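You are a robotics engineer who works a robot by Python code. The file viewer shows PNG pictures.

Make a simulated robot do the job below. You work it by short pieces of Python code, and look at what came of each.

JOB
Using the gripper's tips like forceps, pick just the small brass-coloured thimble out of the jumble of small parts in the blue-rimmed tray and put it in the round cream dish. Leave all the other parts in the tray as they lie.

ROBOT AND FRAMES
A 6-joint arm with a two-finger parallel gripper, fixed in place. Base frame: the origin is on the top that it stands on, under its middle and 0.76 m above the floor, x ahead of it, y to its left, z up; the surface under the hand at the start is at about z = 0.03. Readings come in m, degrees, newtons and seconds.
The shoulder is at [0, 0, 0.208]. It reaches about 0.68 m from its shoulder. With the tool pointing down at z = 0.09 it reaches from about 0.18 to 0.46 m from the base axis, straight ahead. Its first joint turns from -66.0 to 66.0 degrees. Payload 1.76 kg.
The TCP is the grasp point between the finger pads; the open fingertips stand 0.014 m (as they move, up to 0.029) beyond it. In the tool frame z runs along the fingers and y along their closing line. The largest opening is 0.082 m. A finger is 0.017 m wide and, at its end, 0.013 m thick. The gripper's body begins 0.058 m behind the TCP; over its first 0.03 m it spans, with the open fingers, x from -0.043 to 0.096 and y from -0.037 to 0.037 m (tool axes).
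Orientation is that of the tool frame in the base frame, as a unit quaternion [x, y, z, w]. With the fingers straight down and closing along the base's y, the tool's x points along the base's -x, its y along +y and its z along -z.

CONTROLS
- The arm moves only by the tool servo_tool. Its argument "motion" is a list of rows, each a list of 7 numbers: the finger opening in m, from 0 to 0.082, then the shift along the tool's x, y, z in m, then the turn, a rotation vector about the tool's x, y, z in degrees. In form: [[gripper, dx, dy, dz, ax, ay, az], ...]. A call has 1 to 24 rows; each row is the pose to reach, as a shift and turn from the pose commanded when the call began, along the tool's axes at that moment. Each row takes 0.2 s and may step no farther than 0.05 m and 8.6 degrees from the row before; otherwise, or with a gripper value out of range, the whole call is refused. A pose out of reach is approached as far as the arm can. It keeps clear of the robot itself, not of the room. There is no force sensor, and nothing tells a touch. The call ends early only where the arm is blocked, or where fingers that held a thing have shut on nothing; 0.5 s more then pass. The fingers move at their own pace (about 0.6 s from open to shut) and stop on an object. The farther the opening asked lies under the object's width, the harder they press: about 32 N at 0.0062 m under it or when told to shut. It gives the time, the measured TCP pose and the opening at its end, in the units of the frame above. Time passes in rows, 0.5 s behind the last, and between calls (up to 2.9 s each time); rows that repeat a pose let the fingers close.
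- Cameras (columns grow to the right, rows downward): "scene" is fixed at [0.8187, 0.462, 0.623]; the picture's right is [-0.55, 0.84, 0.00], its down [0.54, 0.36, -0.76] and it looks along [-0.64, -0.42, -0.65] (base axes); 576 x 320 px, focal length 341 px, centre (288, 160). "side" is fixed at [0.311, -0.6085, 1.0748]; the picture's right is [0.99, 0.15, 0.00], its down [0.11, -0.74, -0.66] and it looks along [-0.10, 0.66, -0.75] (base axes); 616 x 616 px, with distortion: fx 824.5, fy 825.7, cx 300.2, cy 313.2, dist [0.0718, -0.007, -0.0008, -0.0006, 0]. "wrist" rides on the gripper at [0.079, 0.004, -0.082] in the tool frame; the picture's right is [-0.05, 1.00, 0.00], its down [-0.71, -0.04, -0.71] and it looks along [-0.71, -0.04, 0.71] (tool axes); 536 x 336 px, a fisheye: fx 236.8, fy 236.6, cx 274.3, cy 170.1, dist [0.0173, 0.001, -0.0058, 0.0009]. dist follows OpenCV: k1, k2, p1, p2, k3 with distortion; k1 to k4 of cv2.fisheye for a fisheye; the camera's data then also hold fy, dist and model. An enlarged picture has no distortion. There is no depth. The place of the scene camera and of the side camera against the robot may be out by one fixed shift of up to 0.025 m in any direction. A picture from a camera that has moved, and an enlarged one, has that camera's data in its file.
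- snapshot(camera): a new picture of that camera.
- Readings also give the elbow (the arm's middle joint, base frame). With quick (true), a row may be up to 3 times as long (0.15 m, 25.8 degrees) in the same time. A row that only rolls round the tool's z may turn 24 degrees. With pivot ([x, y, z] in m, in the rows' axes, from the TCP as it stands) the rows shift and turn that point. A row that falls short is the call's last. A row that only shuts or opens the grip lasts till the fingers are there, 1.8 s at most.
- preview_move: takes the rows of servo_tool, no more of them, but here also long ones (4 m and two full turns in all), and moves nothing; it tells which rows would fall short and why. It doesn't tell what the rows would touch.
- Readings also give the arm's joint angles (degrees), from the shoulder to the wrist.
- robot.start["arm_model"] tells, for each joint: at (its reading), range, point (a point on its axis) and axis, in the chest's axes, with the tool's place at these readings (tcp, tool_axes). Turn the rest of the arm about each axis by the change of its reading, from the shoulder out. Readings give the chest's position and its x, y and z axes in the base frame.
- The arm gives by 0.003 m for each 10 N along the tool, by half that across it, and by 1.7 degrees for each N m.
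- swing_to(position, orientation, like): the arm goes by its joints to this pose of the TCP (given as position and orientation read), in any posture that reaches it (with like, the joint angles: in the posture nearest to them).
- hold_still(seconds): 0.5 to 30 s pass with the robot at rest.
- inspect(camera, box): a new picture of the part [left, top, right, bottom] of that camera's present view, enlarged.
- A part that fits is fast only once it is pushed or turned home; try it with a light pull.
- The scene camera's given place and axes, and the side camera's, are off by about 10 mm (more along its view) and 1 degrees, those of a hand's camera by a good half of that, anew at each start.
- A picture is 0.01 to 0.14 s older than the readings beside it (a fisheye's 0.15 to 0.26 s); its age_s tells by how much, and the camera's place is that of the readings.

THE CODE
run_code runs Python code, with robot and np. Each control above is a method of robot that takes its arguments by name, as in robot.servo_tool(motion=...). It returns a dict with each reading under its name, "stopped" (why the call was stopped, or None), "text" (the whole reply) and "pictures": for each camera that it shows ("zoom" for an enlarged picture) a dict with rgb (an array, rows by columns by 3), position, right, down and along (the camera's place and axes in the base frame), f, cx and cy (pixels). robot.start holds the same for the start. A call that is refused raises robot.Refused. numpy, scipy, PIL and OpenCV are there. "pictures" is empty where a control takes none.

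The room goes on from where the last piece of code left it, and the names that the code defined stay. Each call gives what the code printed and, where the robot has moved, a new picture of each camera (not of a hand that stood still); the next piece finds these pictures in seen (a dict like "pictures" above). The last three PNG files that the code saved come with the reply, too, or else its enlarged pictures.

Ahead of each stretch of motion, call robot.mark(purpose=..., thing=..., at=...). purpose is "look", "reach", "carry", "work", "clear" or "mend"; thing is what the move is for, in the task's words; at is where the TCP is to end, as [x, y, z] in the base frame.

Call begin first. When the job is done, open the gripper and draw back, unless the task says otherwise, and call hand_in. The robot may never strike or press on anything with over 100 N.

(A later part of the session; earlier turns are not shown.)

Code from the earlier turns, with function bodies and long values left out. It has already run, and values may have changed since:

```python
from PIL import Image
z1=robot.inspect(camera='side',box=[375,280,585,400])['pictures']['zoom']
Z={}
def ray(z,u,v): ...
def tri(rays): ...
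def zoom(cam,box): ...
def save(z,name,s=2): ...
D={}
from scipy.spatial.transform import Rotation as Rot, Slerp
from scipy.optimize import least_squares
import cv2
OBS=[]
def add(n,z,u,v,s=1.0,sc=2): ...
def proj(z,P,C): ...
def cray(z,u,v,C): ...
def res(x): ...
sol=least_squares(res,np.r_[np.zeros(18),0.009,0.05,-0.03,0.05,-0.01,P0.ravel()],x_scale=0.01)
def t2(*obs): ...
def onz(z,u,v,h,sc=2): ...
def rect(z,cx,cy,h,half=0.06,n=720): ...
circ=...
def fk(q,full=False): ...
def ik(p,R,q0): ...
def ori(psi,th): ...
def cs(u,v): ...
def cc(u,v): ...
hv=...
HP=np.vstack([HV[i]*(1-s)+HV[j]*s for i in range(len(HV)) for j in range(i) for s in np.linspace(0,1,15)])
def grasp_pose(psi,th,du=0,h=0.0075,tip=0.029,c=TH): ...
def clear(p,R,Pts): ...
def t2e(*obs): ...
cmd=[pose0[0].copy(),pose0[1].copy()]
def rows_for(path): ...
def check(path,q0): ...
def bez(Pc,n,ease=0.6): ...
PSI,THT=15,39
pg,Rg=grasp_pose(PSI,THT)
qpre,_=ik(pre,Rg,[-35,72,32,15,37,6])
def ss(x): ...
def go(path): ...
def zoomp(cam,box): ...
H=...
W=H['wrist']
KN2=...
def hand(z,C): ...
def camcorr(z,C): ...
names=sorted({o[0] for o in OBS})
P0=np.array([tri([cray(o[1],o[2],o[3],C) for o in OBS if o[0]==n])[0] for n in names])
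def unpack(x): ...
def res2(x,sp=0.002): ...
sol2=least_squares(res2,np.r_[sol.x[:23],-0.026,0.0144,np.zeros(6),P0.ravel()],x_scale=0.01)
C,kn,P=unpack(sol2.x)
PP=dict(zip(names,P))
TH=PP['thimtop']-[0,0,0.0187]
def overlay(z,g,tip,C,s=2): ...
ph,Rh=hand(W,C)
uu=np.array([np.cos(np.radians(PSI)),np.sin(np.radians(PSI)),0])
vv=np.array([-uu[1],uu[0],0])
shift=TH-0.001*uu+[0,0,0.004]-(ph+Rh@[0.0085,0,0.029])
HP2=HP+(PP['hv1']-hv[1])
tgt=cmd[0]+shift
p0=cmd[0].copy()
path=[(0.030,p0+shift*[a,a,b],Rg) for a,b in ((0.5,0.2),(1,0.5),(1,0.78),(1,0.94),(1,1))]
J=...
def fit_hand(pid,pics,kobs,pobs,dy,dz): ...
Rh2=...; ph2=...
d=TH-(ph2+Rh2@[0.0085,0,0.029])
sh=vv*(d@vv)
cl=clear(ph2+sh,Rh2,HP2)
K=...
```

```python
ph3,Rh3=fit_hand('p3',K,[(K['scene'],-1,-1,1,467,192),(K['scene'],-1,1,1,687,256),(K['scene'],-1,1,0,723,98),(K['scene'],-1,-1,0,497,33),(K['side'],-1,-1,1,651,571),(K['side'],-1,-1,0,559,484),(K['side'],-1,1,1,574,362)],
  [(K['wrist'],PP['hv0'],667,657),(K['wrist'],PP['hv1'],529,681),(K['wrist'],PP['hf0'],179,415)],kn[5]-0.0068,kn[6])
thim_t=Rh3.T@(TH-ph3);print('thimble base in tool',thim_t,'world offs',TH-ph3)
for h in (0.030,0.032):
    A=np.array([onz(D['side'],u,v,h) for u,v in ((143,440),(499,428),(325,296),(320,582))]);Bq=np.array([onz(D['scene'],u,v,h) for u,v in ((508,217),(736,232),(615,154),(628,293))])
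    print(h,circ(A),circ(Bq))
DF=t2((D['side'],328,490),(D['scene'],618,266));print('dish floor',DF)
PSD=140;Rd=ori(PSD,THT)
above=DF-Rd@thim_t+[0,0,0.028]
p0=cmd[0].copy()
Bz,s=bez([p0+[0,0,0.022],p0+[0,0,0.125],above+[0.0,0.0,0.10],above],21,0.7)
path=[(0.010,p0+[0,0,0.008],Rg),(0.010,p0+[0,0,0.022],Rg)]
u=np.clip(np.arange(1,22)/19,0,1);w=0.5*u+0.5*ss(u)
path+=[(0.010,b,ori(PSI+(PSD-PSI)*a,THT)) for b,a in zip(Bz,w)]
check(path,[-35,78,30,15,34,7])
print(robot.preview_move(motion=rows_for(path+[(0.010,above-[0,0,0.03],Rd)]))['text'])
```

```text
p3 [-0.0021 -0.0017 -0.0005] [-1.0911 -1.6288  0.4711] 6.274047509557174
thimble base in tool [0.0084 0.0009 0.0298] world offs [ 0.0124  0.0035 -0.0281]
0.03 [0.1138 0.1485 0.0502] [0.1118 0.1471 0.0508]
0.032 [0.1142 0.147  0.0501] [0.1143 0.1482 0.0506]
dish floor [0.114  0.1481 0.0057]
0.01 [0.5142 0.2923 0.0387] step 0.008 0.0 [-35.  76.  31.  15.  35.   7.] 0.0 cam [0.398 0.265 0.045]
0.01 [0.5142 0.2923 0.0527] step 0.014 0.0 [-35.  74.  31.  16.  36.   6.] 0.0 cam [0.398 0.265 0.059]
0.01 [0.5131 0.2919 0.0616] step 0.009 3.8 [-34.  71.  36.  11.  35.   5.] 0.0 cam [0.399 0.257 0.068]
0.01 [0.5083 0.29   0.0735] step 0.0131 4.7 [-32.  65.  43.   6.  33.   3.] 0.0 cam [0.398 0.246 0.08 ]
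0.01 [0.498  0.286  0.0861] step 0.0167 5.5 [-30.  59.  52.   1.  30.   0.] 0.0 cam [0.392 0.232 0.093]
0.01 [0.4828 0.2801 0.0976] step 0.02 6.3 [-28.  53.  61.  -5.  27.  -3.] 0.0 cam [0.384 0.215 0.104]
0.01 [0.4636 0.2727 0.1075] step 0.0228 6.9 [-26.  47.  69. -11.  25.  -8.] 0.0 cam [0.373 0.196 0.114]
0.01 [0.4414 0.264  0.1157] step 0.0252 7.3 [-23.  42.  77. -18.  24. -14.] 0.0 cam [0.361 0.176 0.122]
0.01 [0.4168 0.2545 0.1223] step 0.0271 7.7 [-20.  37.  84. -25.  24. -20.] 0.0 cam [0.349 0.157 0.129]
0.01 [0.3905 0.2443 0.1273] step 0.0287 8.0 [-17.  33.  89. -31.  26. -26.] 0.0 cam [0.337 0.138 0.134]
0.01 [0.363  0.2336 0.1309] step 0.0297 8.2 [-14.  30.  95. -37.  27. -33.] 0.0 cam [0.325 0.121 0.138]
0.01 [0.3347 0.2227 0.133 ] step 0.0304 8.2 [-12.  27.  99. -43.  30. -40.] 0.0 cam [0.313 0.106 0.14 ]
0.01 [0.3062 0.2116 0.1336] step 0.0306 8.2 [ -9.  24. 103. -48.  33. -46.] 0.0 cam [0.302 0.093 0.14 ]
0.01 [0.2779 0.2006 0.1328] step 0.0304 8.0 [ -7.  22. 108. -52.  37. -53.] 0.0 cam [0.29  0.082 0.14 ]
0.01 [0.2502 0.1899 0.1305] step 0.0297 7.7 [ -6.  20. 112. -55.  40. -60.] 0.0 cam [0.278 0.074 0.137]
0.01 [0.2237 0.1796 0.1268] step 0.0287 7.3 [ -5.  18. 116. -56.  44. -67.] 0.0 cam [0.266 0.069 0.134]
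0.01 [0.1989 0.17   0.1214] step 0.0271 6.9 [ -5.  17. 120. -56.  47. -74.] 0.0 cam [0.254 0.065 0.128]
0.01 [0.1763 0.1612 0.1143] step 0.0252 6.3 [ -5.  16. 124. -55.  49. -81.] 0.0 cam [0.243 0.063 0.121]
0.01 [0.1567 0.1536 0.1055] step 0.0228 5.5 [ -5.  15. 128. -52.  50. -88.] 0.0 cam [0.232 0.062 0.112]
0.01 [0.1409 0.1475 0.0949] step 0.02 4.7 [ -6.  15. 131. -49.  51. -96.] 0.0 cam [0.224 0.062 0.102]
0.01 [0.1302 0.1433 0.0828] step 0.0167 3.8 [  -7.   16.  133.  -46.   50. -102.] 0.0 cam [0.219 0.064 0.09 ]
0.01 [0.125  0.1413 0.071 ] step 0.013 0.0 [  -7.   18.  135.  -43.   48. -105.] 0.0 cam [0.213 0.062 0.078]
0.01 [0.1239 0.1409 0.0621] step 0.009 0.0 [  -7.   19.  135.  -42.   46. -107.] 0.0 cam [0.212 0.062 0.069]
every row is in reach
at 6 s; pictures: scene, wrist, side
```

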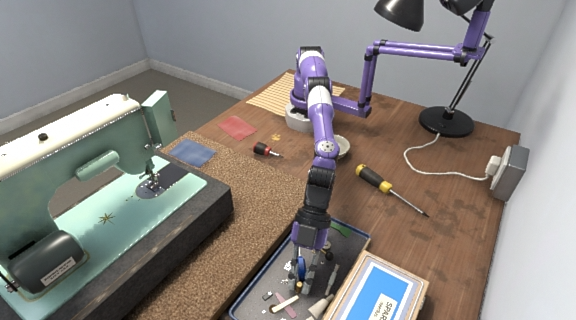

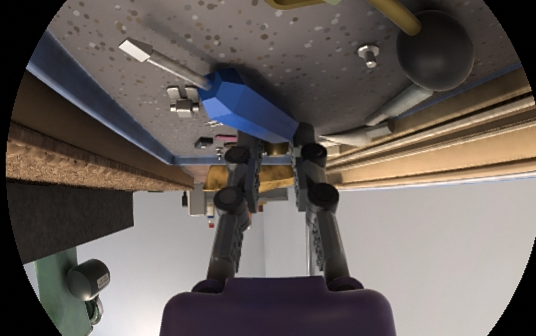

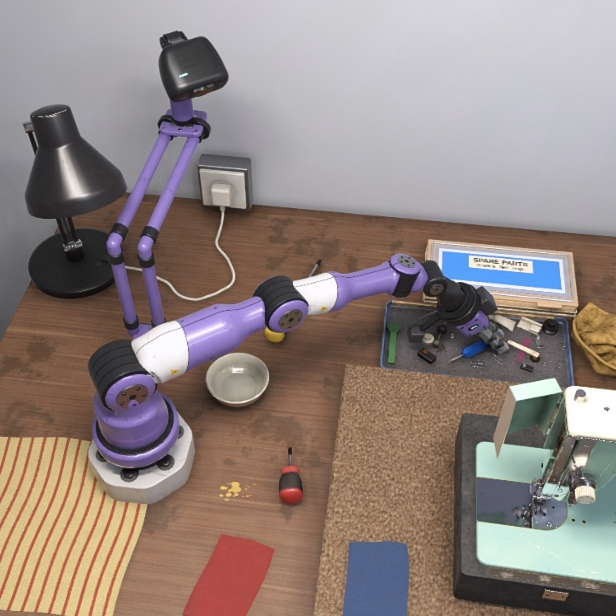

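```python
carry=path
robot.mark(purpose='carry',thing='small brass-coloured thimble',at=[float(v) for v in carry[2][1]])
last=r4=go(carry[:3])
L={'side':zoomp('side',[450,296,550,396]),'scene':zoomp('scene',[252,256,348,310]),'wrist':zoomp('wrist',[235,100,315,180])}
for k,z in L.items(): save(z,f'l_{k}.png')
```

```text
t: 6.8
position: [0.5136, 0.2905, 0.0618]
orientation: [-0.154, 0.929, 0.053, 0.332]
grip_width: 0.0161
joint angles: [-33.5, 70.3, 0.0, 37.0, 11.3, 34.0, 5.0]
elbow: [0.1885, 0.1268, 0.2602]
joints allow a turn about the tool's z of: [160.0, -170.0]
chest position: [-0.0002, -0.0, 0.2072]
chest axes: [[1.0, 0.0, 0.0], [0.0, 1.0, 0.0], [0.0, 0.0, 1.0]] None
err [ 0.0005 -0.0014  0.0002] [-0.1102 -0.3493 -0.0428]
at 7 s; pictures: scene, wrist, side, l_side.png, l_scene.png, l_wrist.png
```

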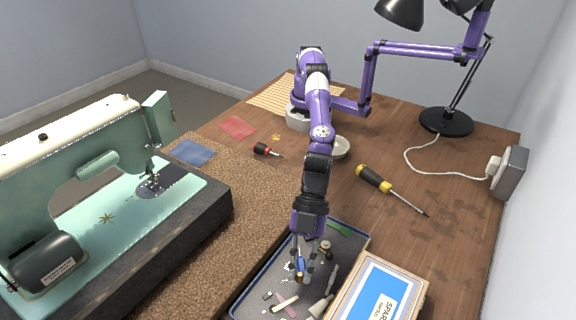

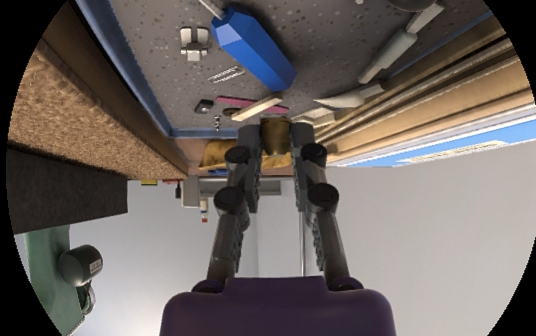

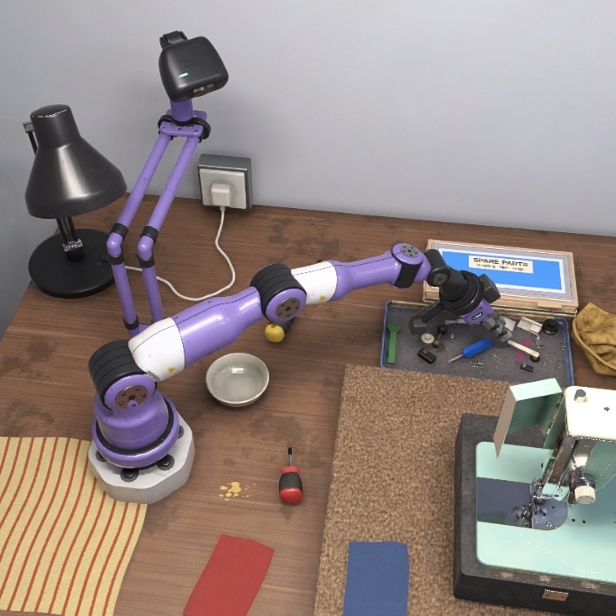

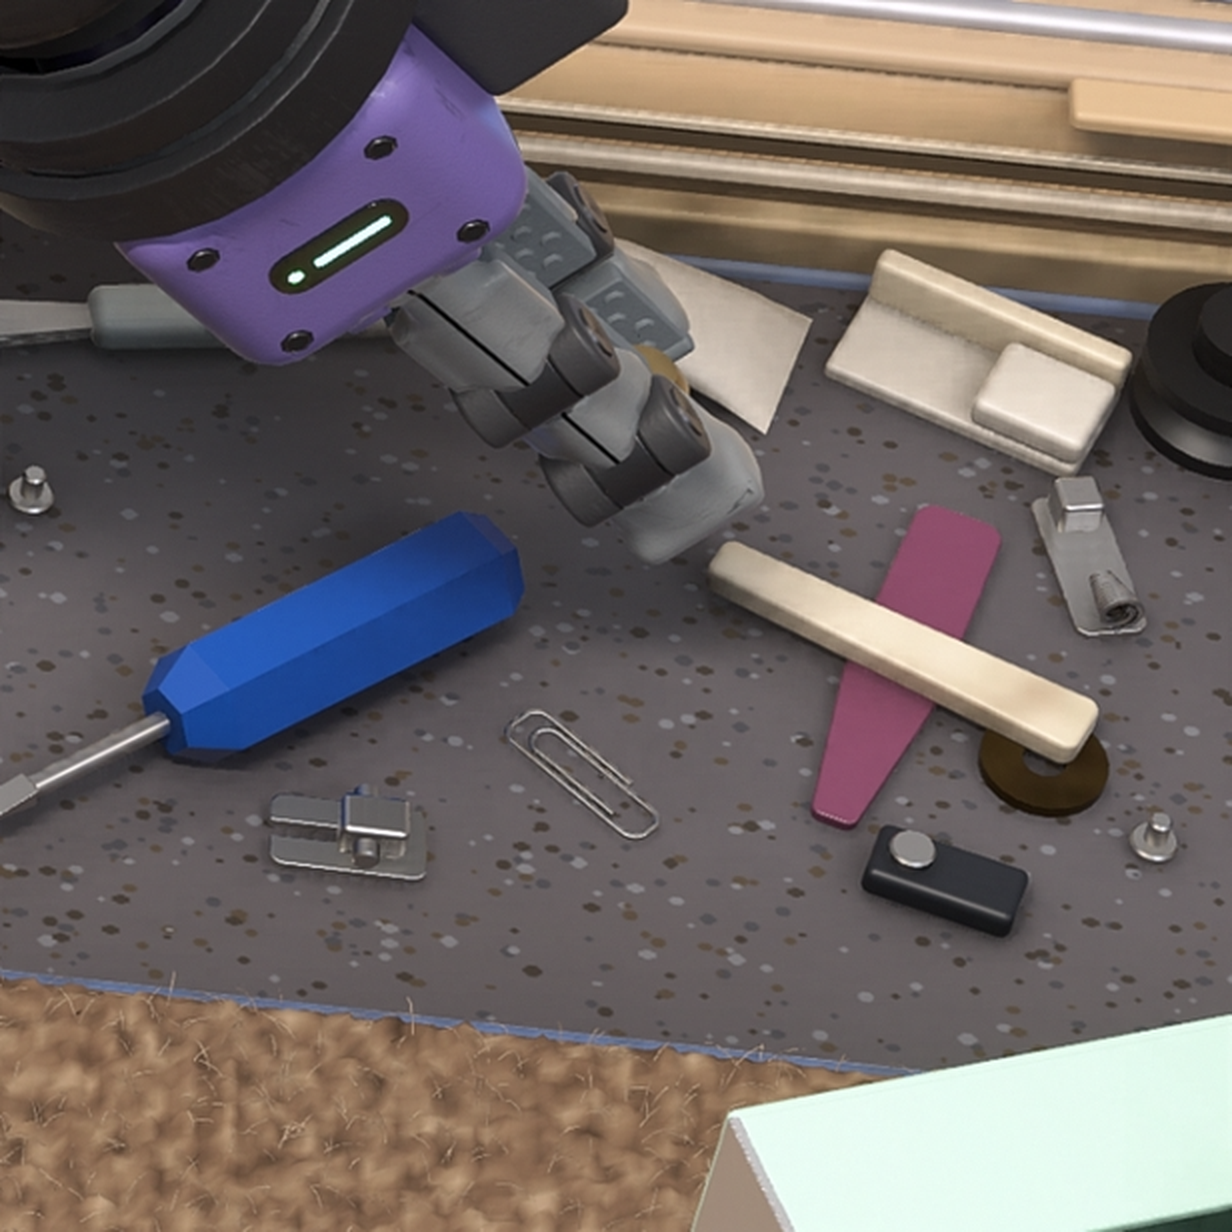

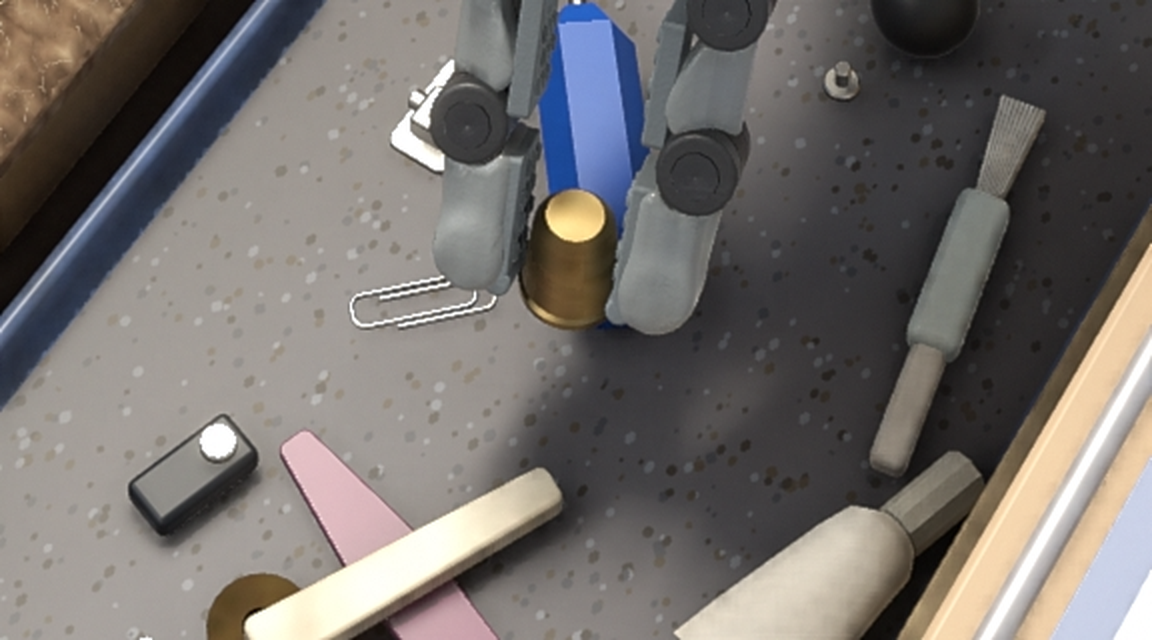

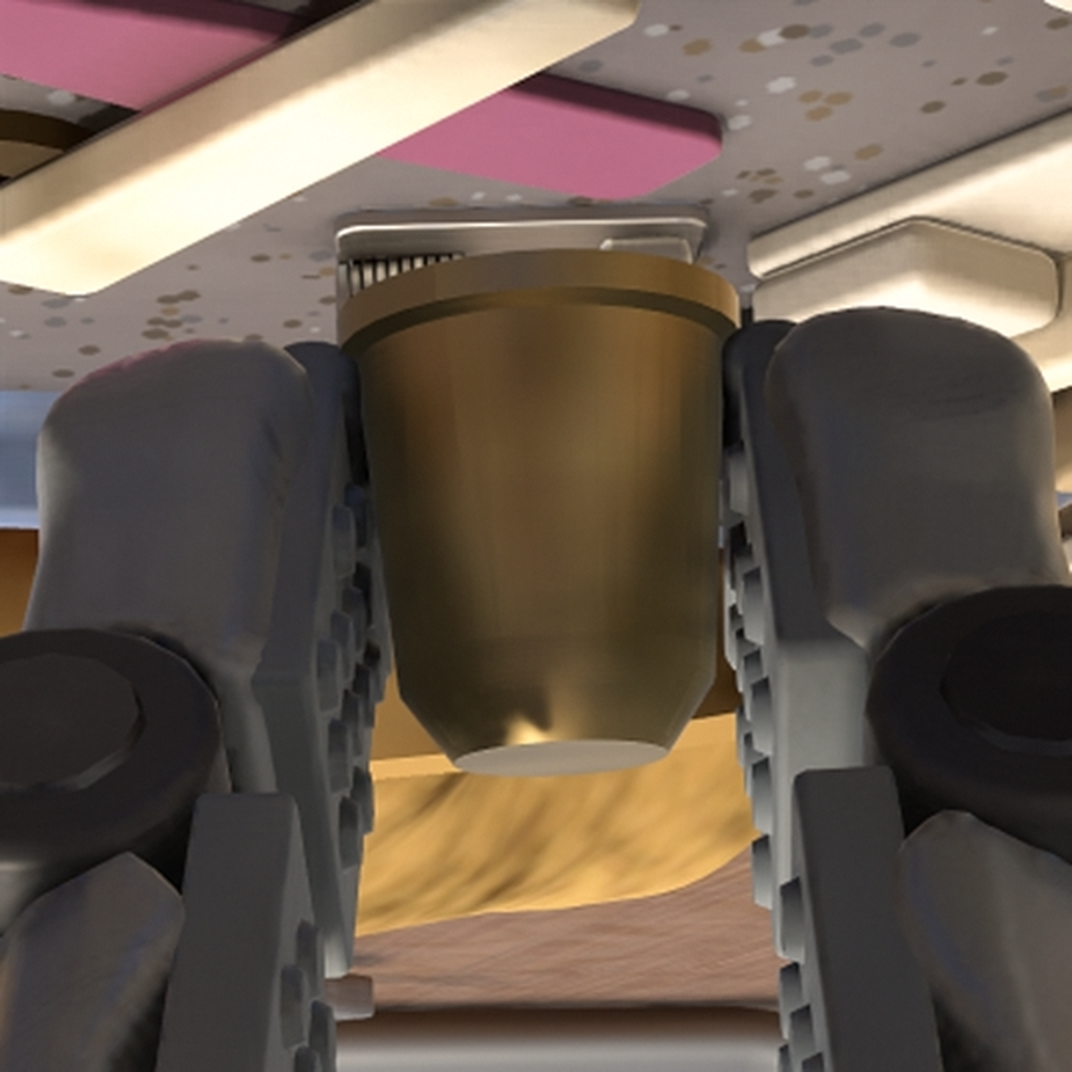

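```python
robot.mark(purpose='carry',thing='small brass-coloured thimble',at=[float(v) for v in carry[-1][1]])
last=r5=go(carry[3:])
N={'side':zoomp('side',[188,325,298,435]),'scene':zoomp('scene',[272,112,376,170]),'wrist':zoomp('wrist',[165,30,385,190])}
for k,z in N.items(): save(z,f'n_{k}.png');print(z['pose'][0],z['position'])
```

```text
t: 11.2
position: [0.1242, 0.1391, 0.0617]
orientation: [0.886, -0.322, -0.315, -0.113]
grip_width: 0.0161
joint angles: [-7.0, 19.9, 0.0, 134.9, -41.5, 46.2, -107.7]
elbow: [0.0997, 0.009, 0.4145]
joints allow a turn about the tool's z of: [280.0, -60.0]
chest position: [-0.0002, -0.0, 0.2072]
chest axes: [[1.0, 0.0, 0.0], [0.0, 1.0, 0.0], [0.0, 0.0, 1.0]] None
err [ 0.0003 -0.0018 -0.0004] [-0.0579  0.1648  0.1078]
[0.1242 0.1391 0.0617] [ 0.311  -0.6085  1.0748]
[0.1242 0.1391 0.0617] [0.8187 0.462  0.623 ]
[0.1242 0.1391 0.0617] [0.2098 0.0635 0.0765]
at 11 s; pictures: scene, wrist, side, n_side.png, n_scene.png, n_wrist.png
```

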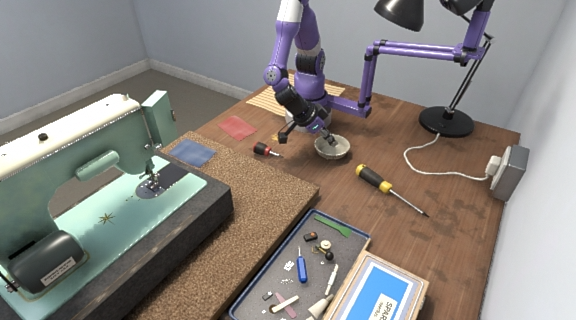

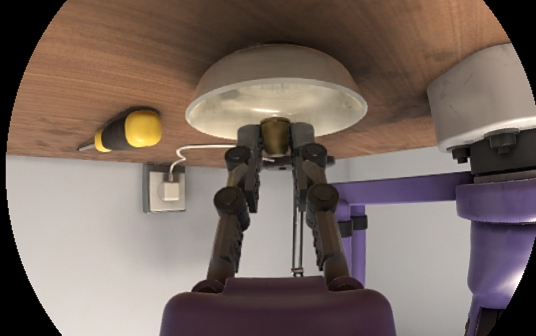

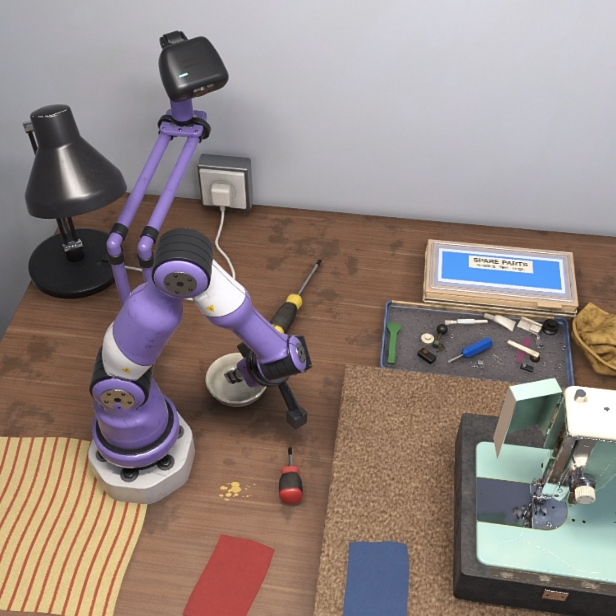

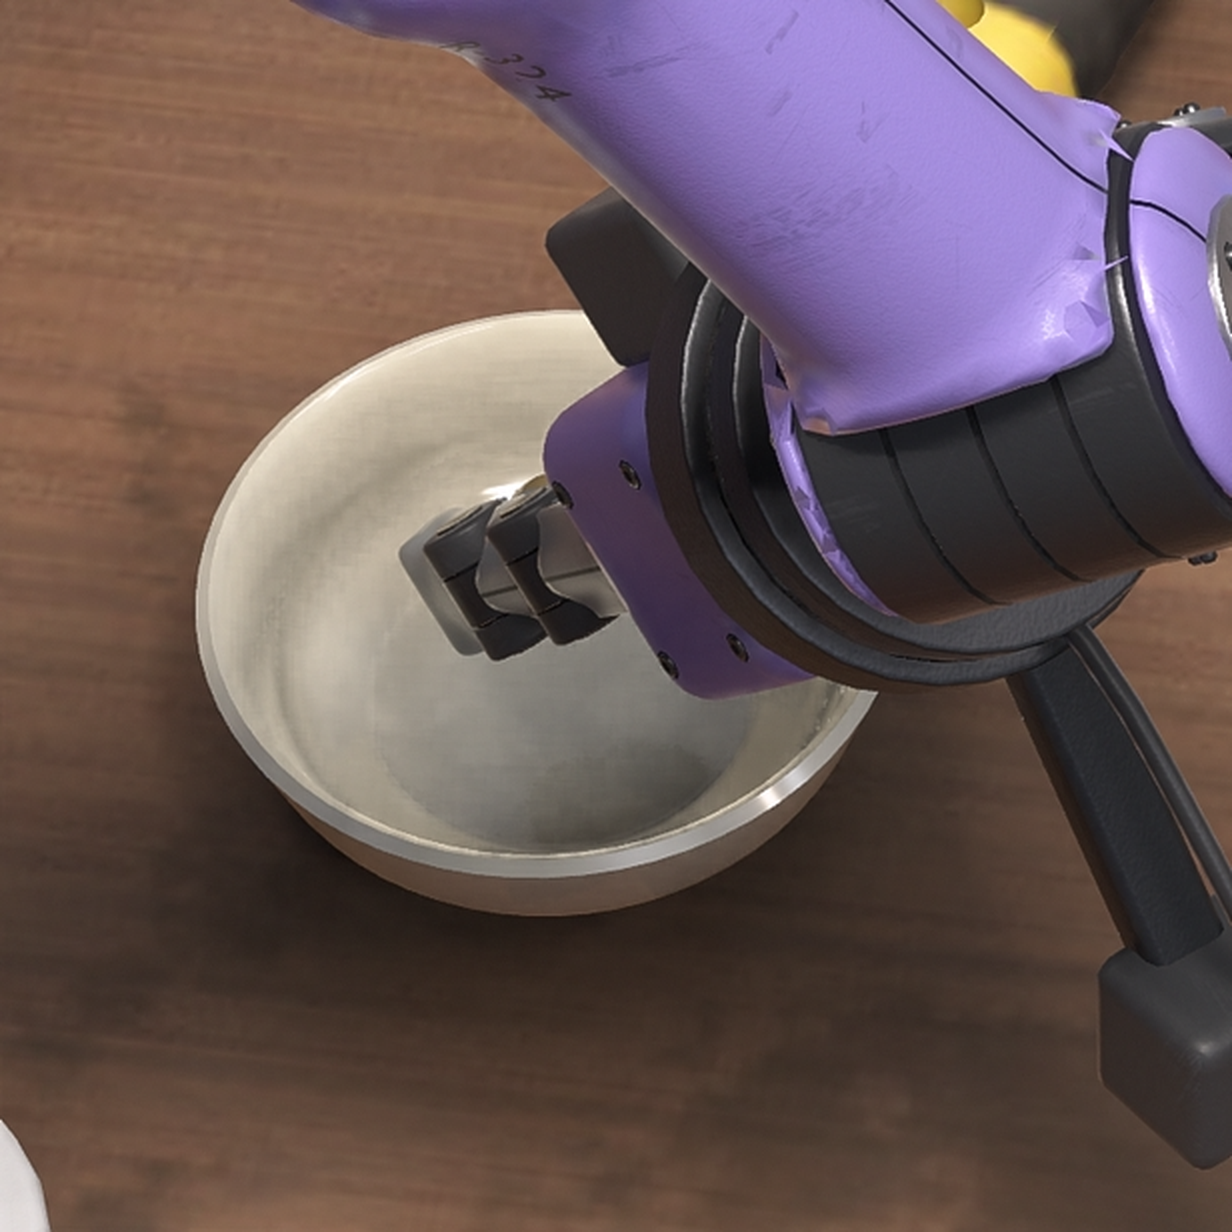

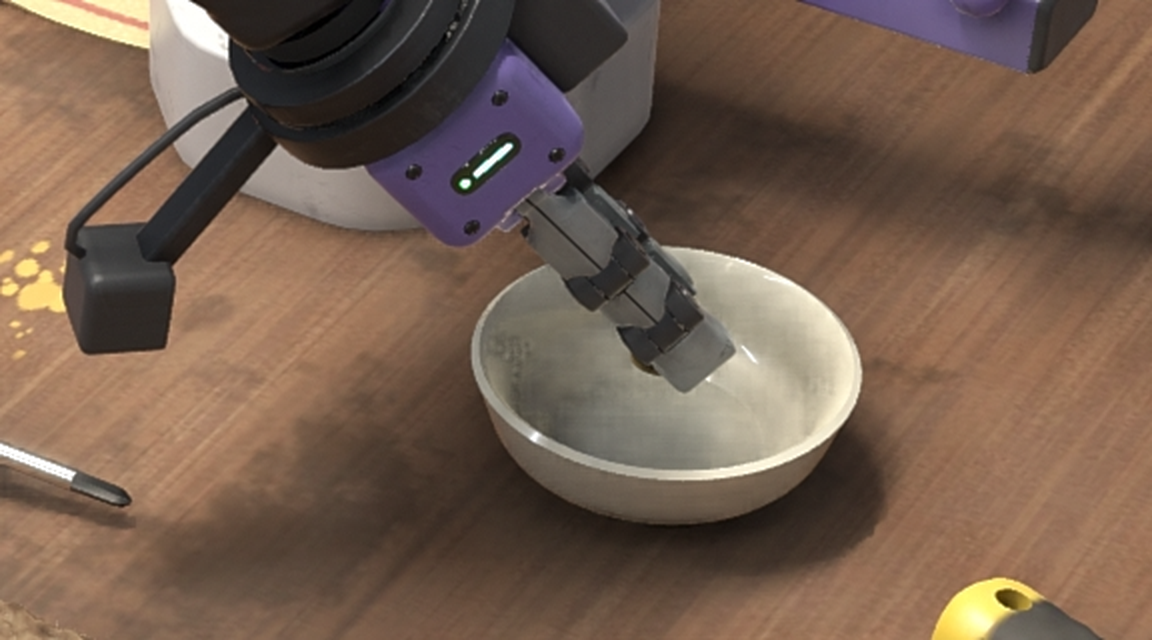

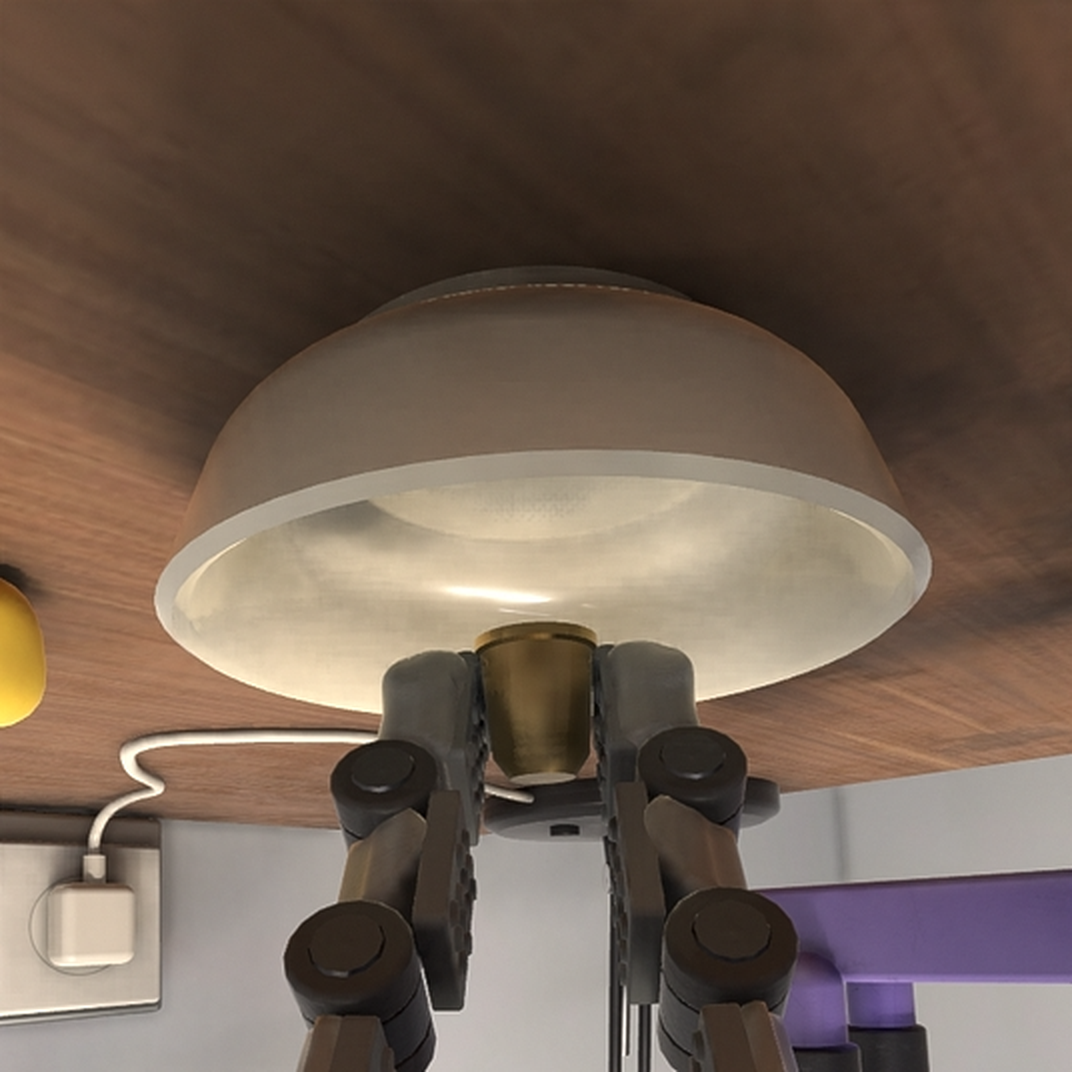

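```python
w=N['wrist']
rim=[(155,600),(176,553),(300,489),(420,459),(540,449),(680,455),(800,480),(905,522),(932,567),(905,615),(800,668),(720,694),(360,713),(260,688),(185,648)]
def f(c):
    A=np.array([onz(w,u,v,c[2]) for u,v in rim]);return np.hypot(A[:,0]-c[0],A[:,1]-c[1])-0.0503
s_=least_squares(f,[0.114,0.148,0.032]);dc=s_.x;print('rim',dc,np.abs(s_.fun).max())
fl=[(368,500),(420,526),(480,538),(540,540),(600,533),(660,513),(700,486)]
sf=[(373,690),(385,760),(430,812),(752,710),(735,765),(690,812),(392,630)]
print('side floor',[circ(np.array([onz(N['side'],u,v,h) for u,v in sf])) for h in (0.003,0.005,0.007)])
for h in (0.002,0.004,0.006,0.008):
    A=np.array([onz(w,u,v,h) for u,v in fl]);print(h,np.hypot(A[:,0]-dc[0],A[:,1]-dc[1]))
for h in (-0.002,0,0.002):
    A=np.array([onz(w,u,v,h) for u,v in ((530,265),(400,297),(670,287))]);print('foot',h,np.hypot(A[:,0]-dc[0],A[:,1]-dc[1]))
ph,Rh=w['pose'];tb=ph+Rh@thim_t;print('thimble base by model',tb)
for h in (0.031,0.032,0.033,0.034,0.035):
    A=np.array([onz(w,u,v,h) for u,v in ((535,621),(475,640),(597,633))]);print('thimble',h,np.hypot(A[:,0]-tb[0],A[:,1]-tb[1]))
print('cam',camcorr(w,C)[0])
```

```text
rim [0.1135 0.149  0.0317] 0.001649409591808683
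side floor [array([0.1135, 0.1497, 0.0275]), array([0.1139, 0.1483, 0.0275]), array([0.1143, 0.1468, 0.0274])]
0.002 [0.0319 0.0343 0.0356 0.0364 0.0367 0.0354 0.033 ]
0.004 [0.0292 0.0305 0.0311 0.0318 0.0323 0.0316 0.0303]
0.006 [0.0269 0.0268 0.0268 0.0272 0.0279 0.0281 0.0278]
0.008 [0.025  0.0234 0.0225 0.0226 0.0237 0.0249 0.0258]
foot -0.002 [0.029  0.0288 0.0297]
foot 0 [0.0317 0.0311 0.0317]
foot 0.002 [0.0343 0.0333 0.0338]
thimble base by model [0.1142 0.1462 0.0333]
thimble 0.031 [0.0027 0.012  0.0082]
thimble 0.032 [0.0051 0.0108 0.0067]
thimble 0.033 [0.0078 0.0104 0.0065]
thimble 0.034 [0.0107 0.0109 0.0076]
thimble 0.035 [0.0135 0.0122 0.0096]
cam [0.2097 0.0643 0.0736]
at 11 s; pictures: none, as the robot has not moved
```

```python
p0=cmd[0].copy();sh=np.array([0,0.002,-0.0274]);pl=p0+sh
robot.mark(purpose='carry',thing='small brass-coloured thimble',at=[float(v) for v in pl])
last=r6=go([(0.010,p0+sh*a,Rd) for a in (0.3,0.65,0.9,1.0)])
a=zoomp('scene',[272,112,376,170]);save(a,'o1.png')
if r6['stopped'] is None:
    robot.mark(purpose='clear',thing='small brass-coloured thimble',at=[float(v) for v in pl])
    last=r7=go([(0.028,pl,Rd)])
    save(zoomp('scene',[272,112,376,170]),'o2.png');save(zoomp('side',[188,325,298,435]),'o3.png')
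```

```text
t: 12.1
position: [0.1247, 0.1408, 0.036]
orientation: [0.886, -0.322, -0.315, -0.113]
grip_width: 0.0161
joint angles: [-8.0, 26.5, 0.0, 134.4, -38.2, 41.0, -112.0]
elbow: [0.1237, 0.0186, 0.402]
joints allow a turn about the tool's z of: [280.0, -60.0]
chest position: [-0.0002, -0.0, 0.2072]
chest axes: [[1.0, 0.0, 0.0], [0.0, 1.0, 0.0], [0.0, 0.0, 1.0]] None
err [ 0.0008 -0.0021  0.0013] [-0.0579  0.1648  0.1078]
t: 12.9
position: [0.1246, 0.142, 0.0345]
orientation: [0.886, -0.32, -0.314, -0.115]
grip_width: 0.0279
joint angles: [-7.9, 26.5, 0.0, 134.7, -38.0, 40.5, -112.6]
elbow: [0.1223, 0.0177, 0.4043]
joints allow a turn about the tool's z of: [280.0, -60.0]
chest position: [-0.0002, -0.0, 0.2072]
chest axes: [[1.0, 0.0, 0.0], [0.0, 1.0, 0.0], [0.0, 0.0, 1.0]] None
err [ 0.0007 -0.0009 -0.0002] [ 0.1801 -0.0367  0.2259]
at 13 s; pictures: scene, wrist, side, o1.png, o2.png, o3.png
```

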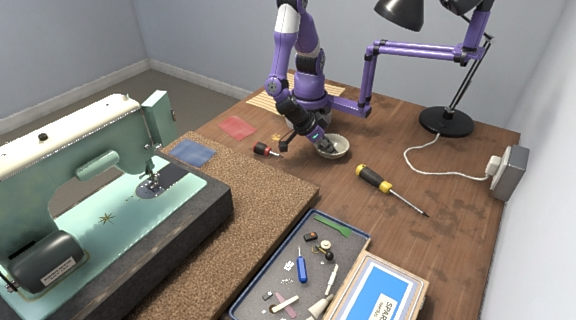

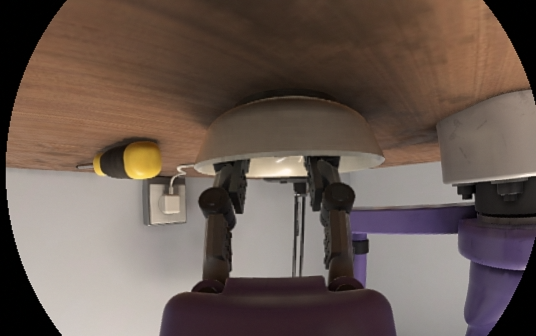

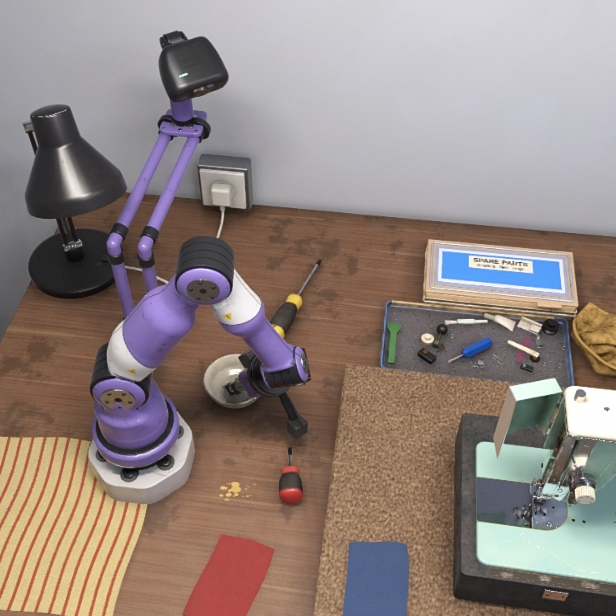

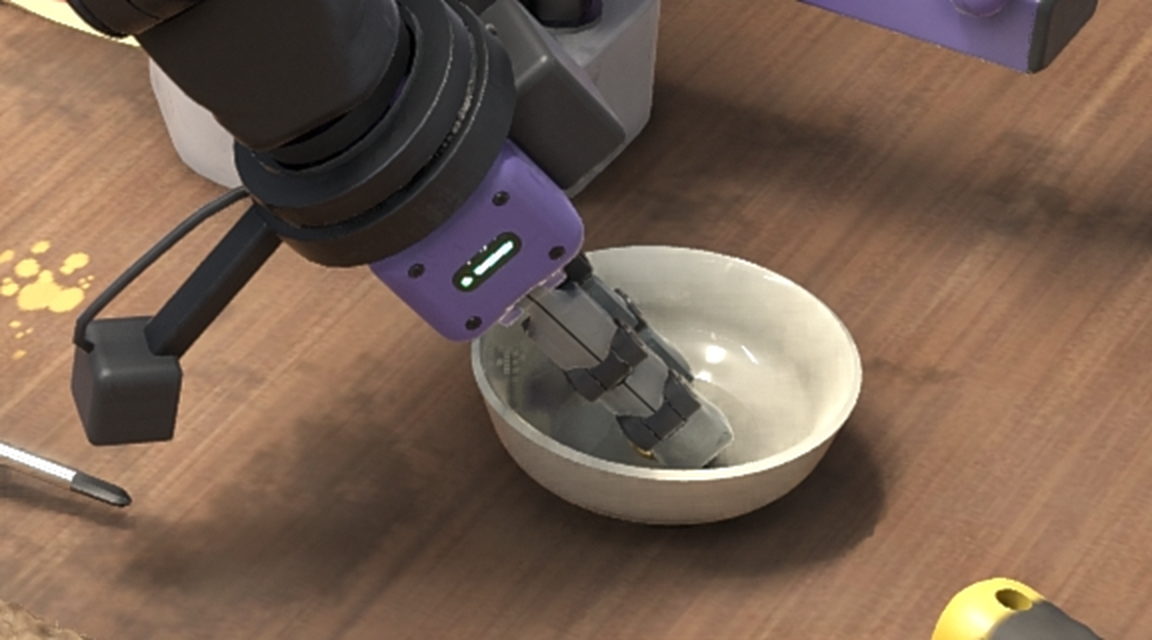

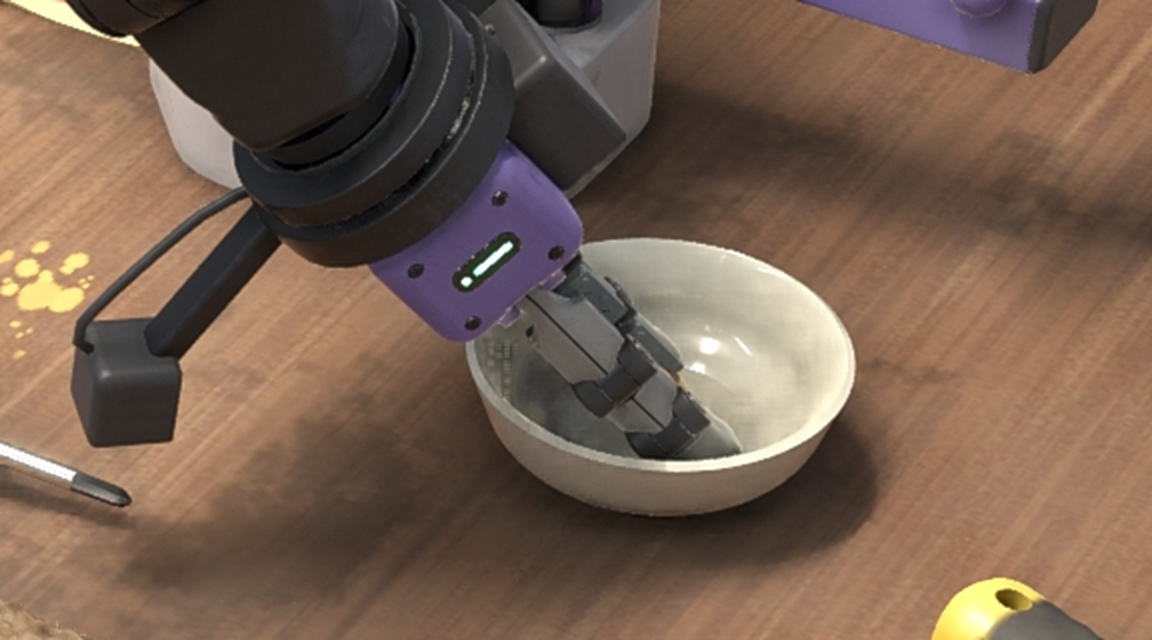

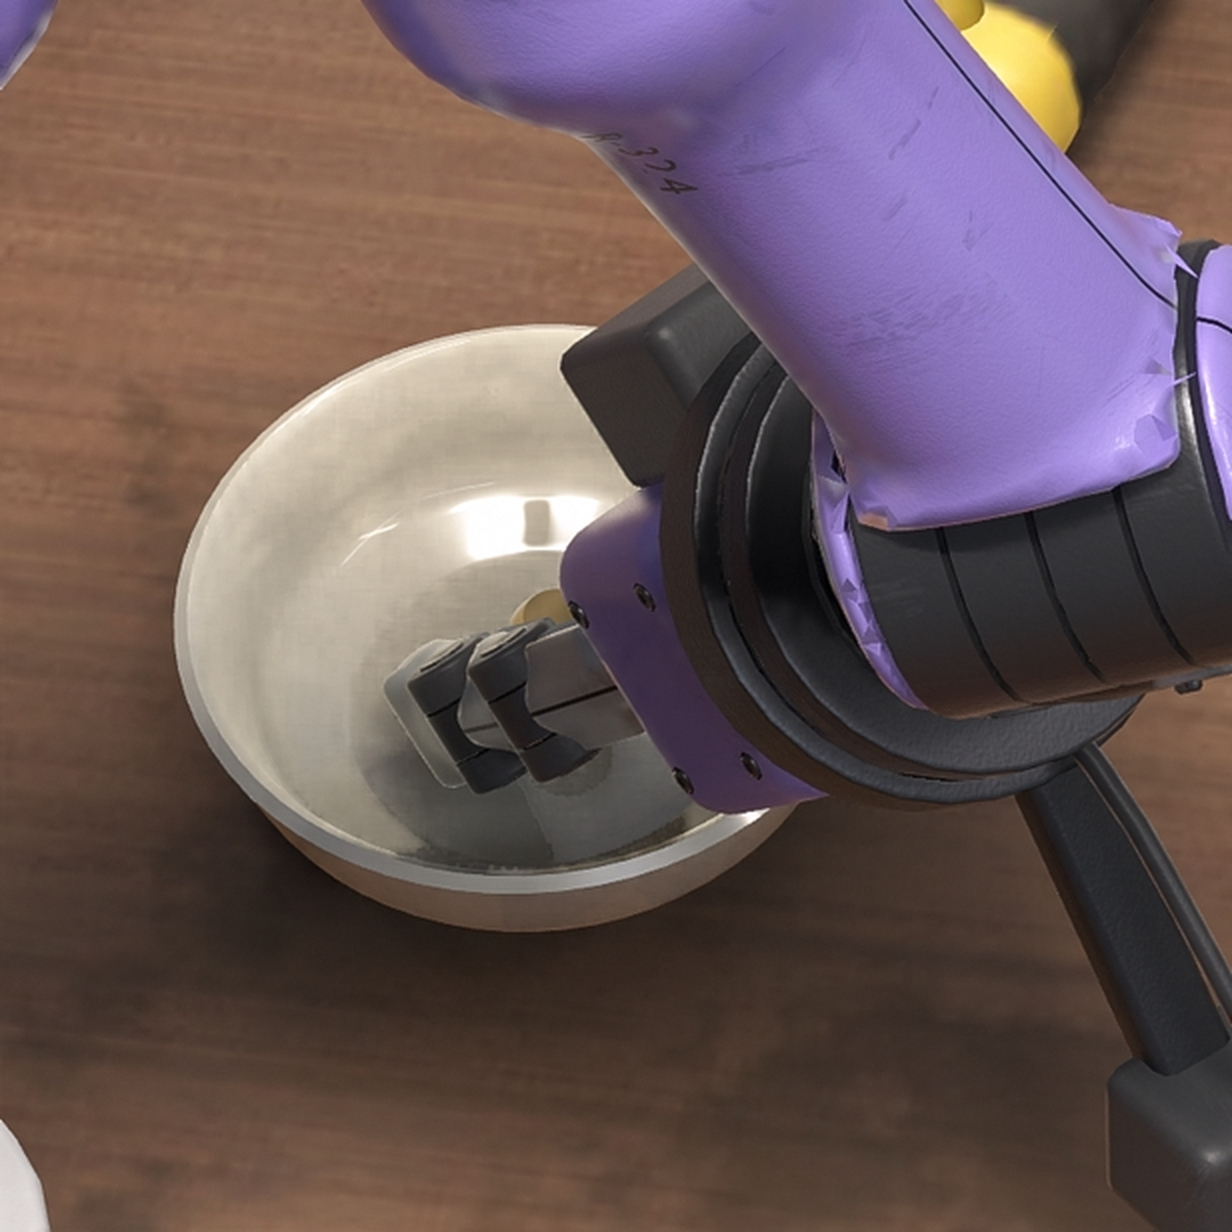

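```python
p0=cmd[0].copy();back=-np.array([np.cos(np.radians(PSD)),np.sin(np.radians(PSD)),0])
path=[(g,p0+back*b+[0,0,h],Rd) for g,b,h in ((0.028,0,0.008),(0.028,0.001,0.026),(0.028,0.008,0.052),(0.05,0.024,0.08),(0.082,0.043,0.104),(0.082,0.058,0.119),(0.082,0.065,0.125))]
pv=robot.preview_move(motion=rows_for(path))['text'];print(pv)
if 'every row is in reach' in pv:
    robot.mark(purpose='clear',thing='round cream dish',at=[float(v) for v in path[-1][1]])
    last=r8=go(path)
    save(zoomp('scene',[272,112,376,170]),'f1.png')
    e=zoomp('side',[375,280,585,400]);Image.fromarray(np.hstack([z1['rgb'],e['rgb']])).save('f2.png')
    save(zoomp('side',[188,325,298,435]),'f3.png',1)
```

```text
every row is in reach
t: 14.7
position: [0.1741, 0.1007, 0.1603]
orientation: [0.887, -0.322, -0.312, -0.114]
grip_width: 0.0815
joint angles: [6.0, 15.2, 0.0, 113.5, -76.8, 68.9, -76.5]
elbow: [0.084, -0.0098, 0.4245]
joints allow a turn about the tool's z of: [250.0, -90.0]
chest position: [-0.0002, -0.0, 0.2072]
chest axes: [[1.0, 0.0, 0.0], [0.0, 1.0, 0.0], [0.0, 0.0, 1.0]] None
err [ 0.0004 -0.0004  0.0006] [-0.0803 -0.2124  0.0695]
at 15 s; pictures: scene, wrist, side, f1.png, f2.png, f3.png
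```

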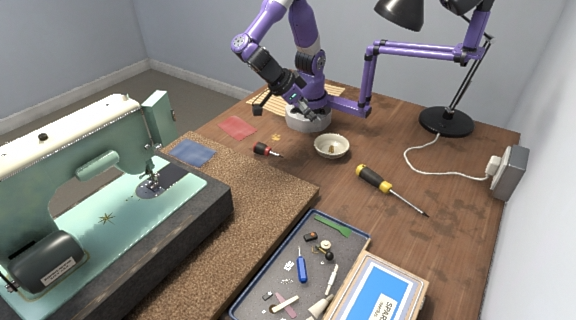

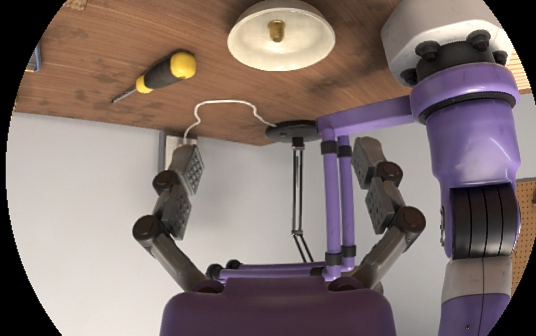

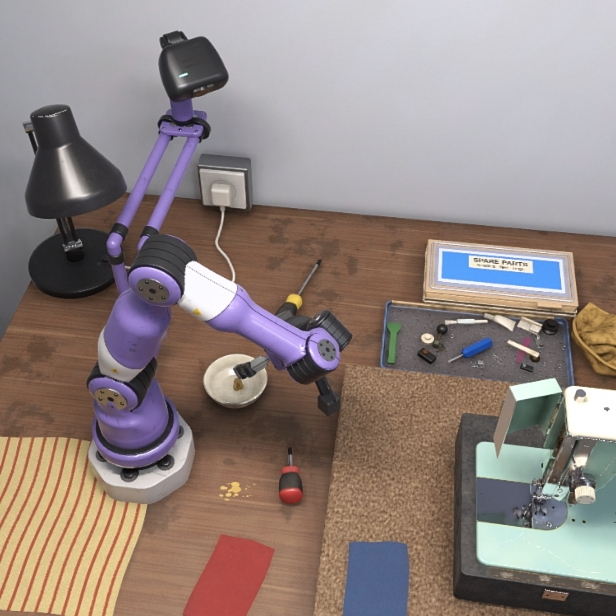

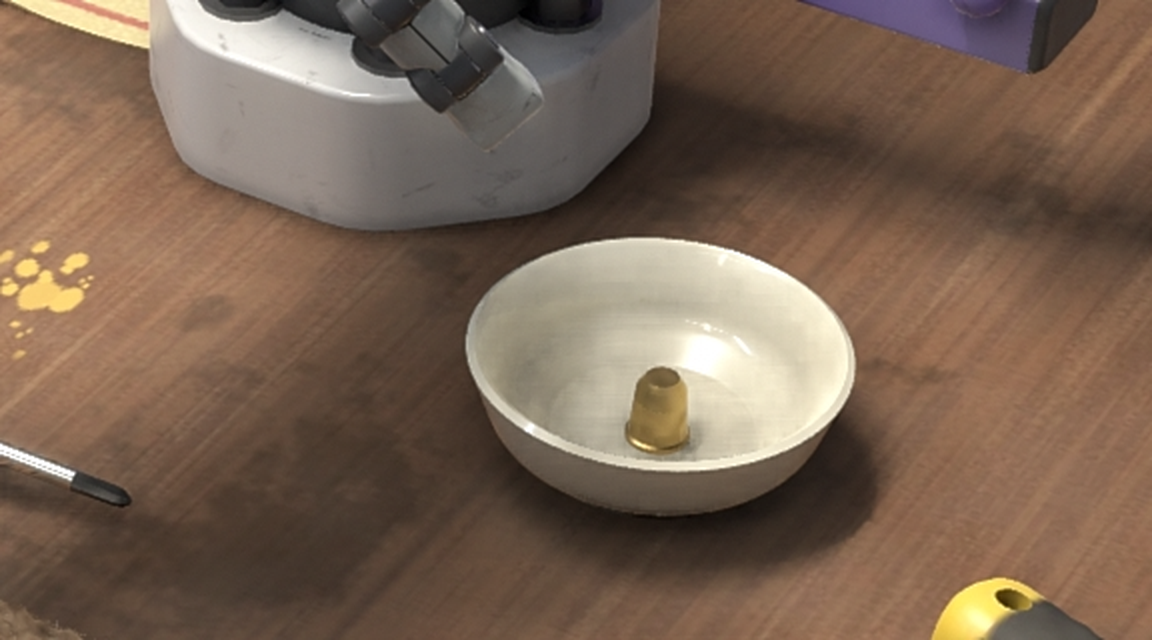

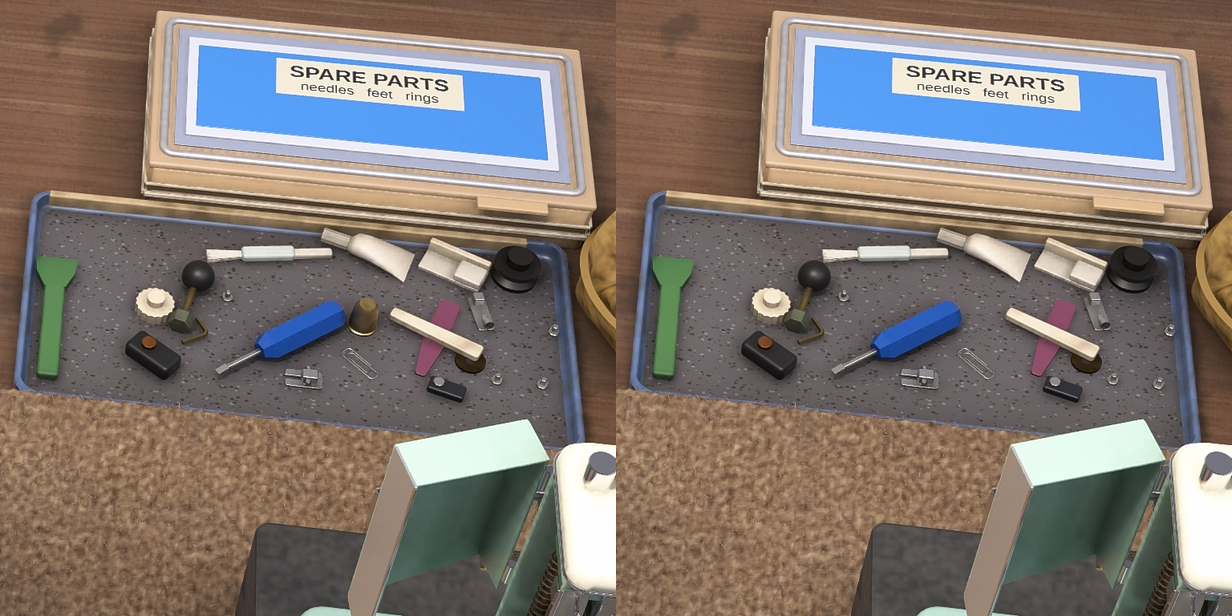

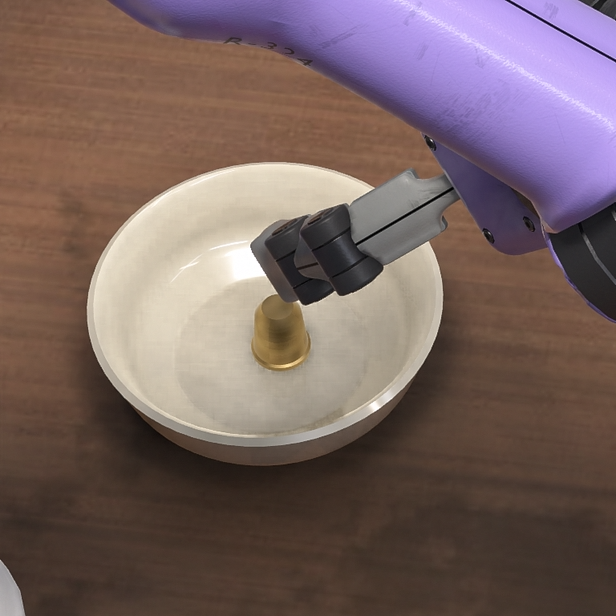

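Request:
hand_in()

```text
Handed in.
```

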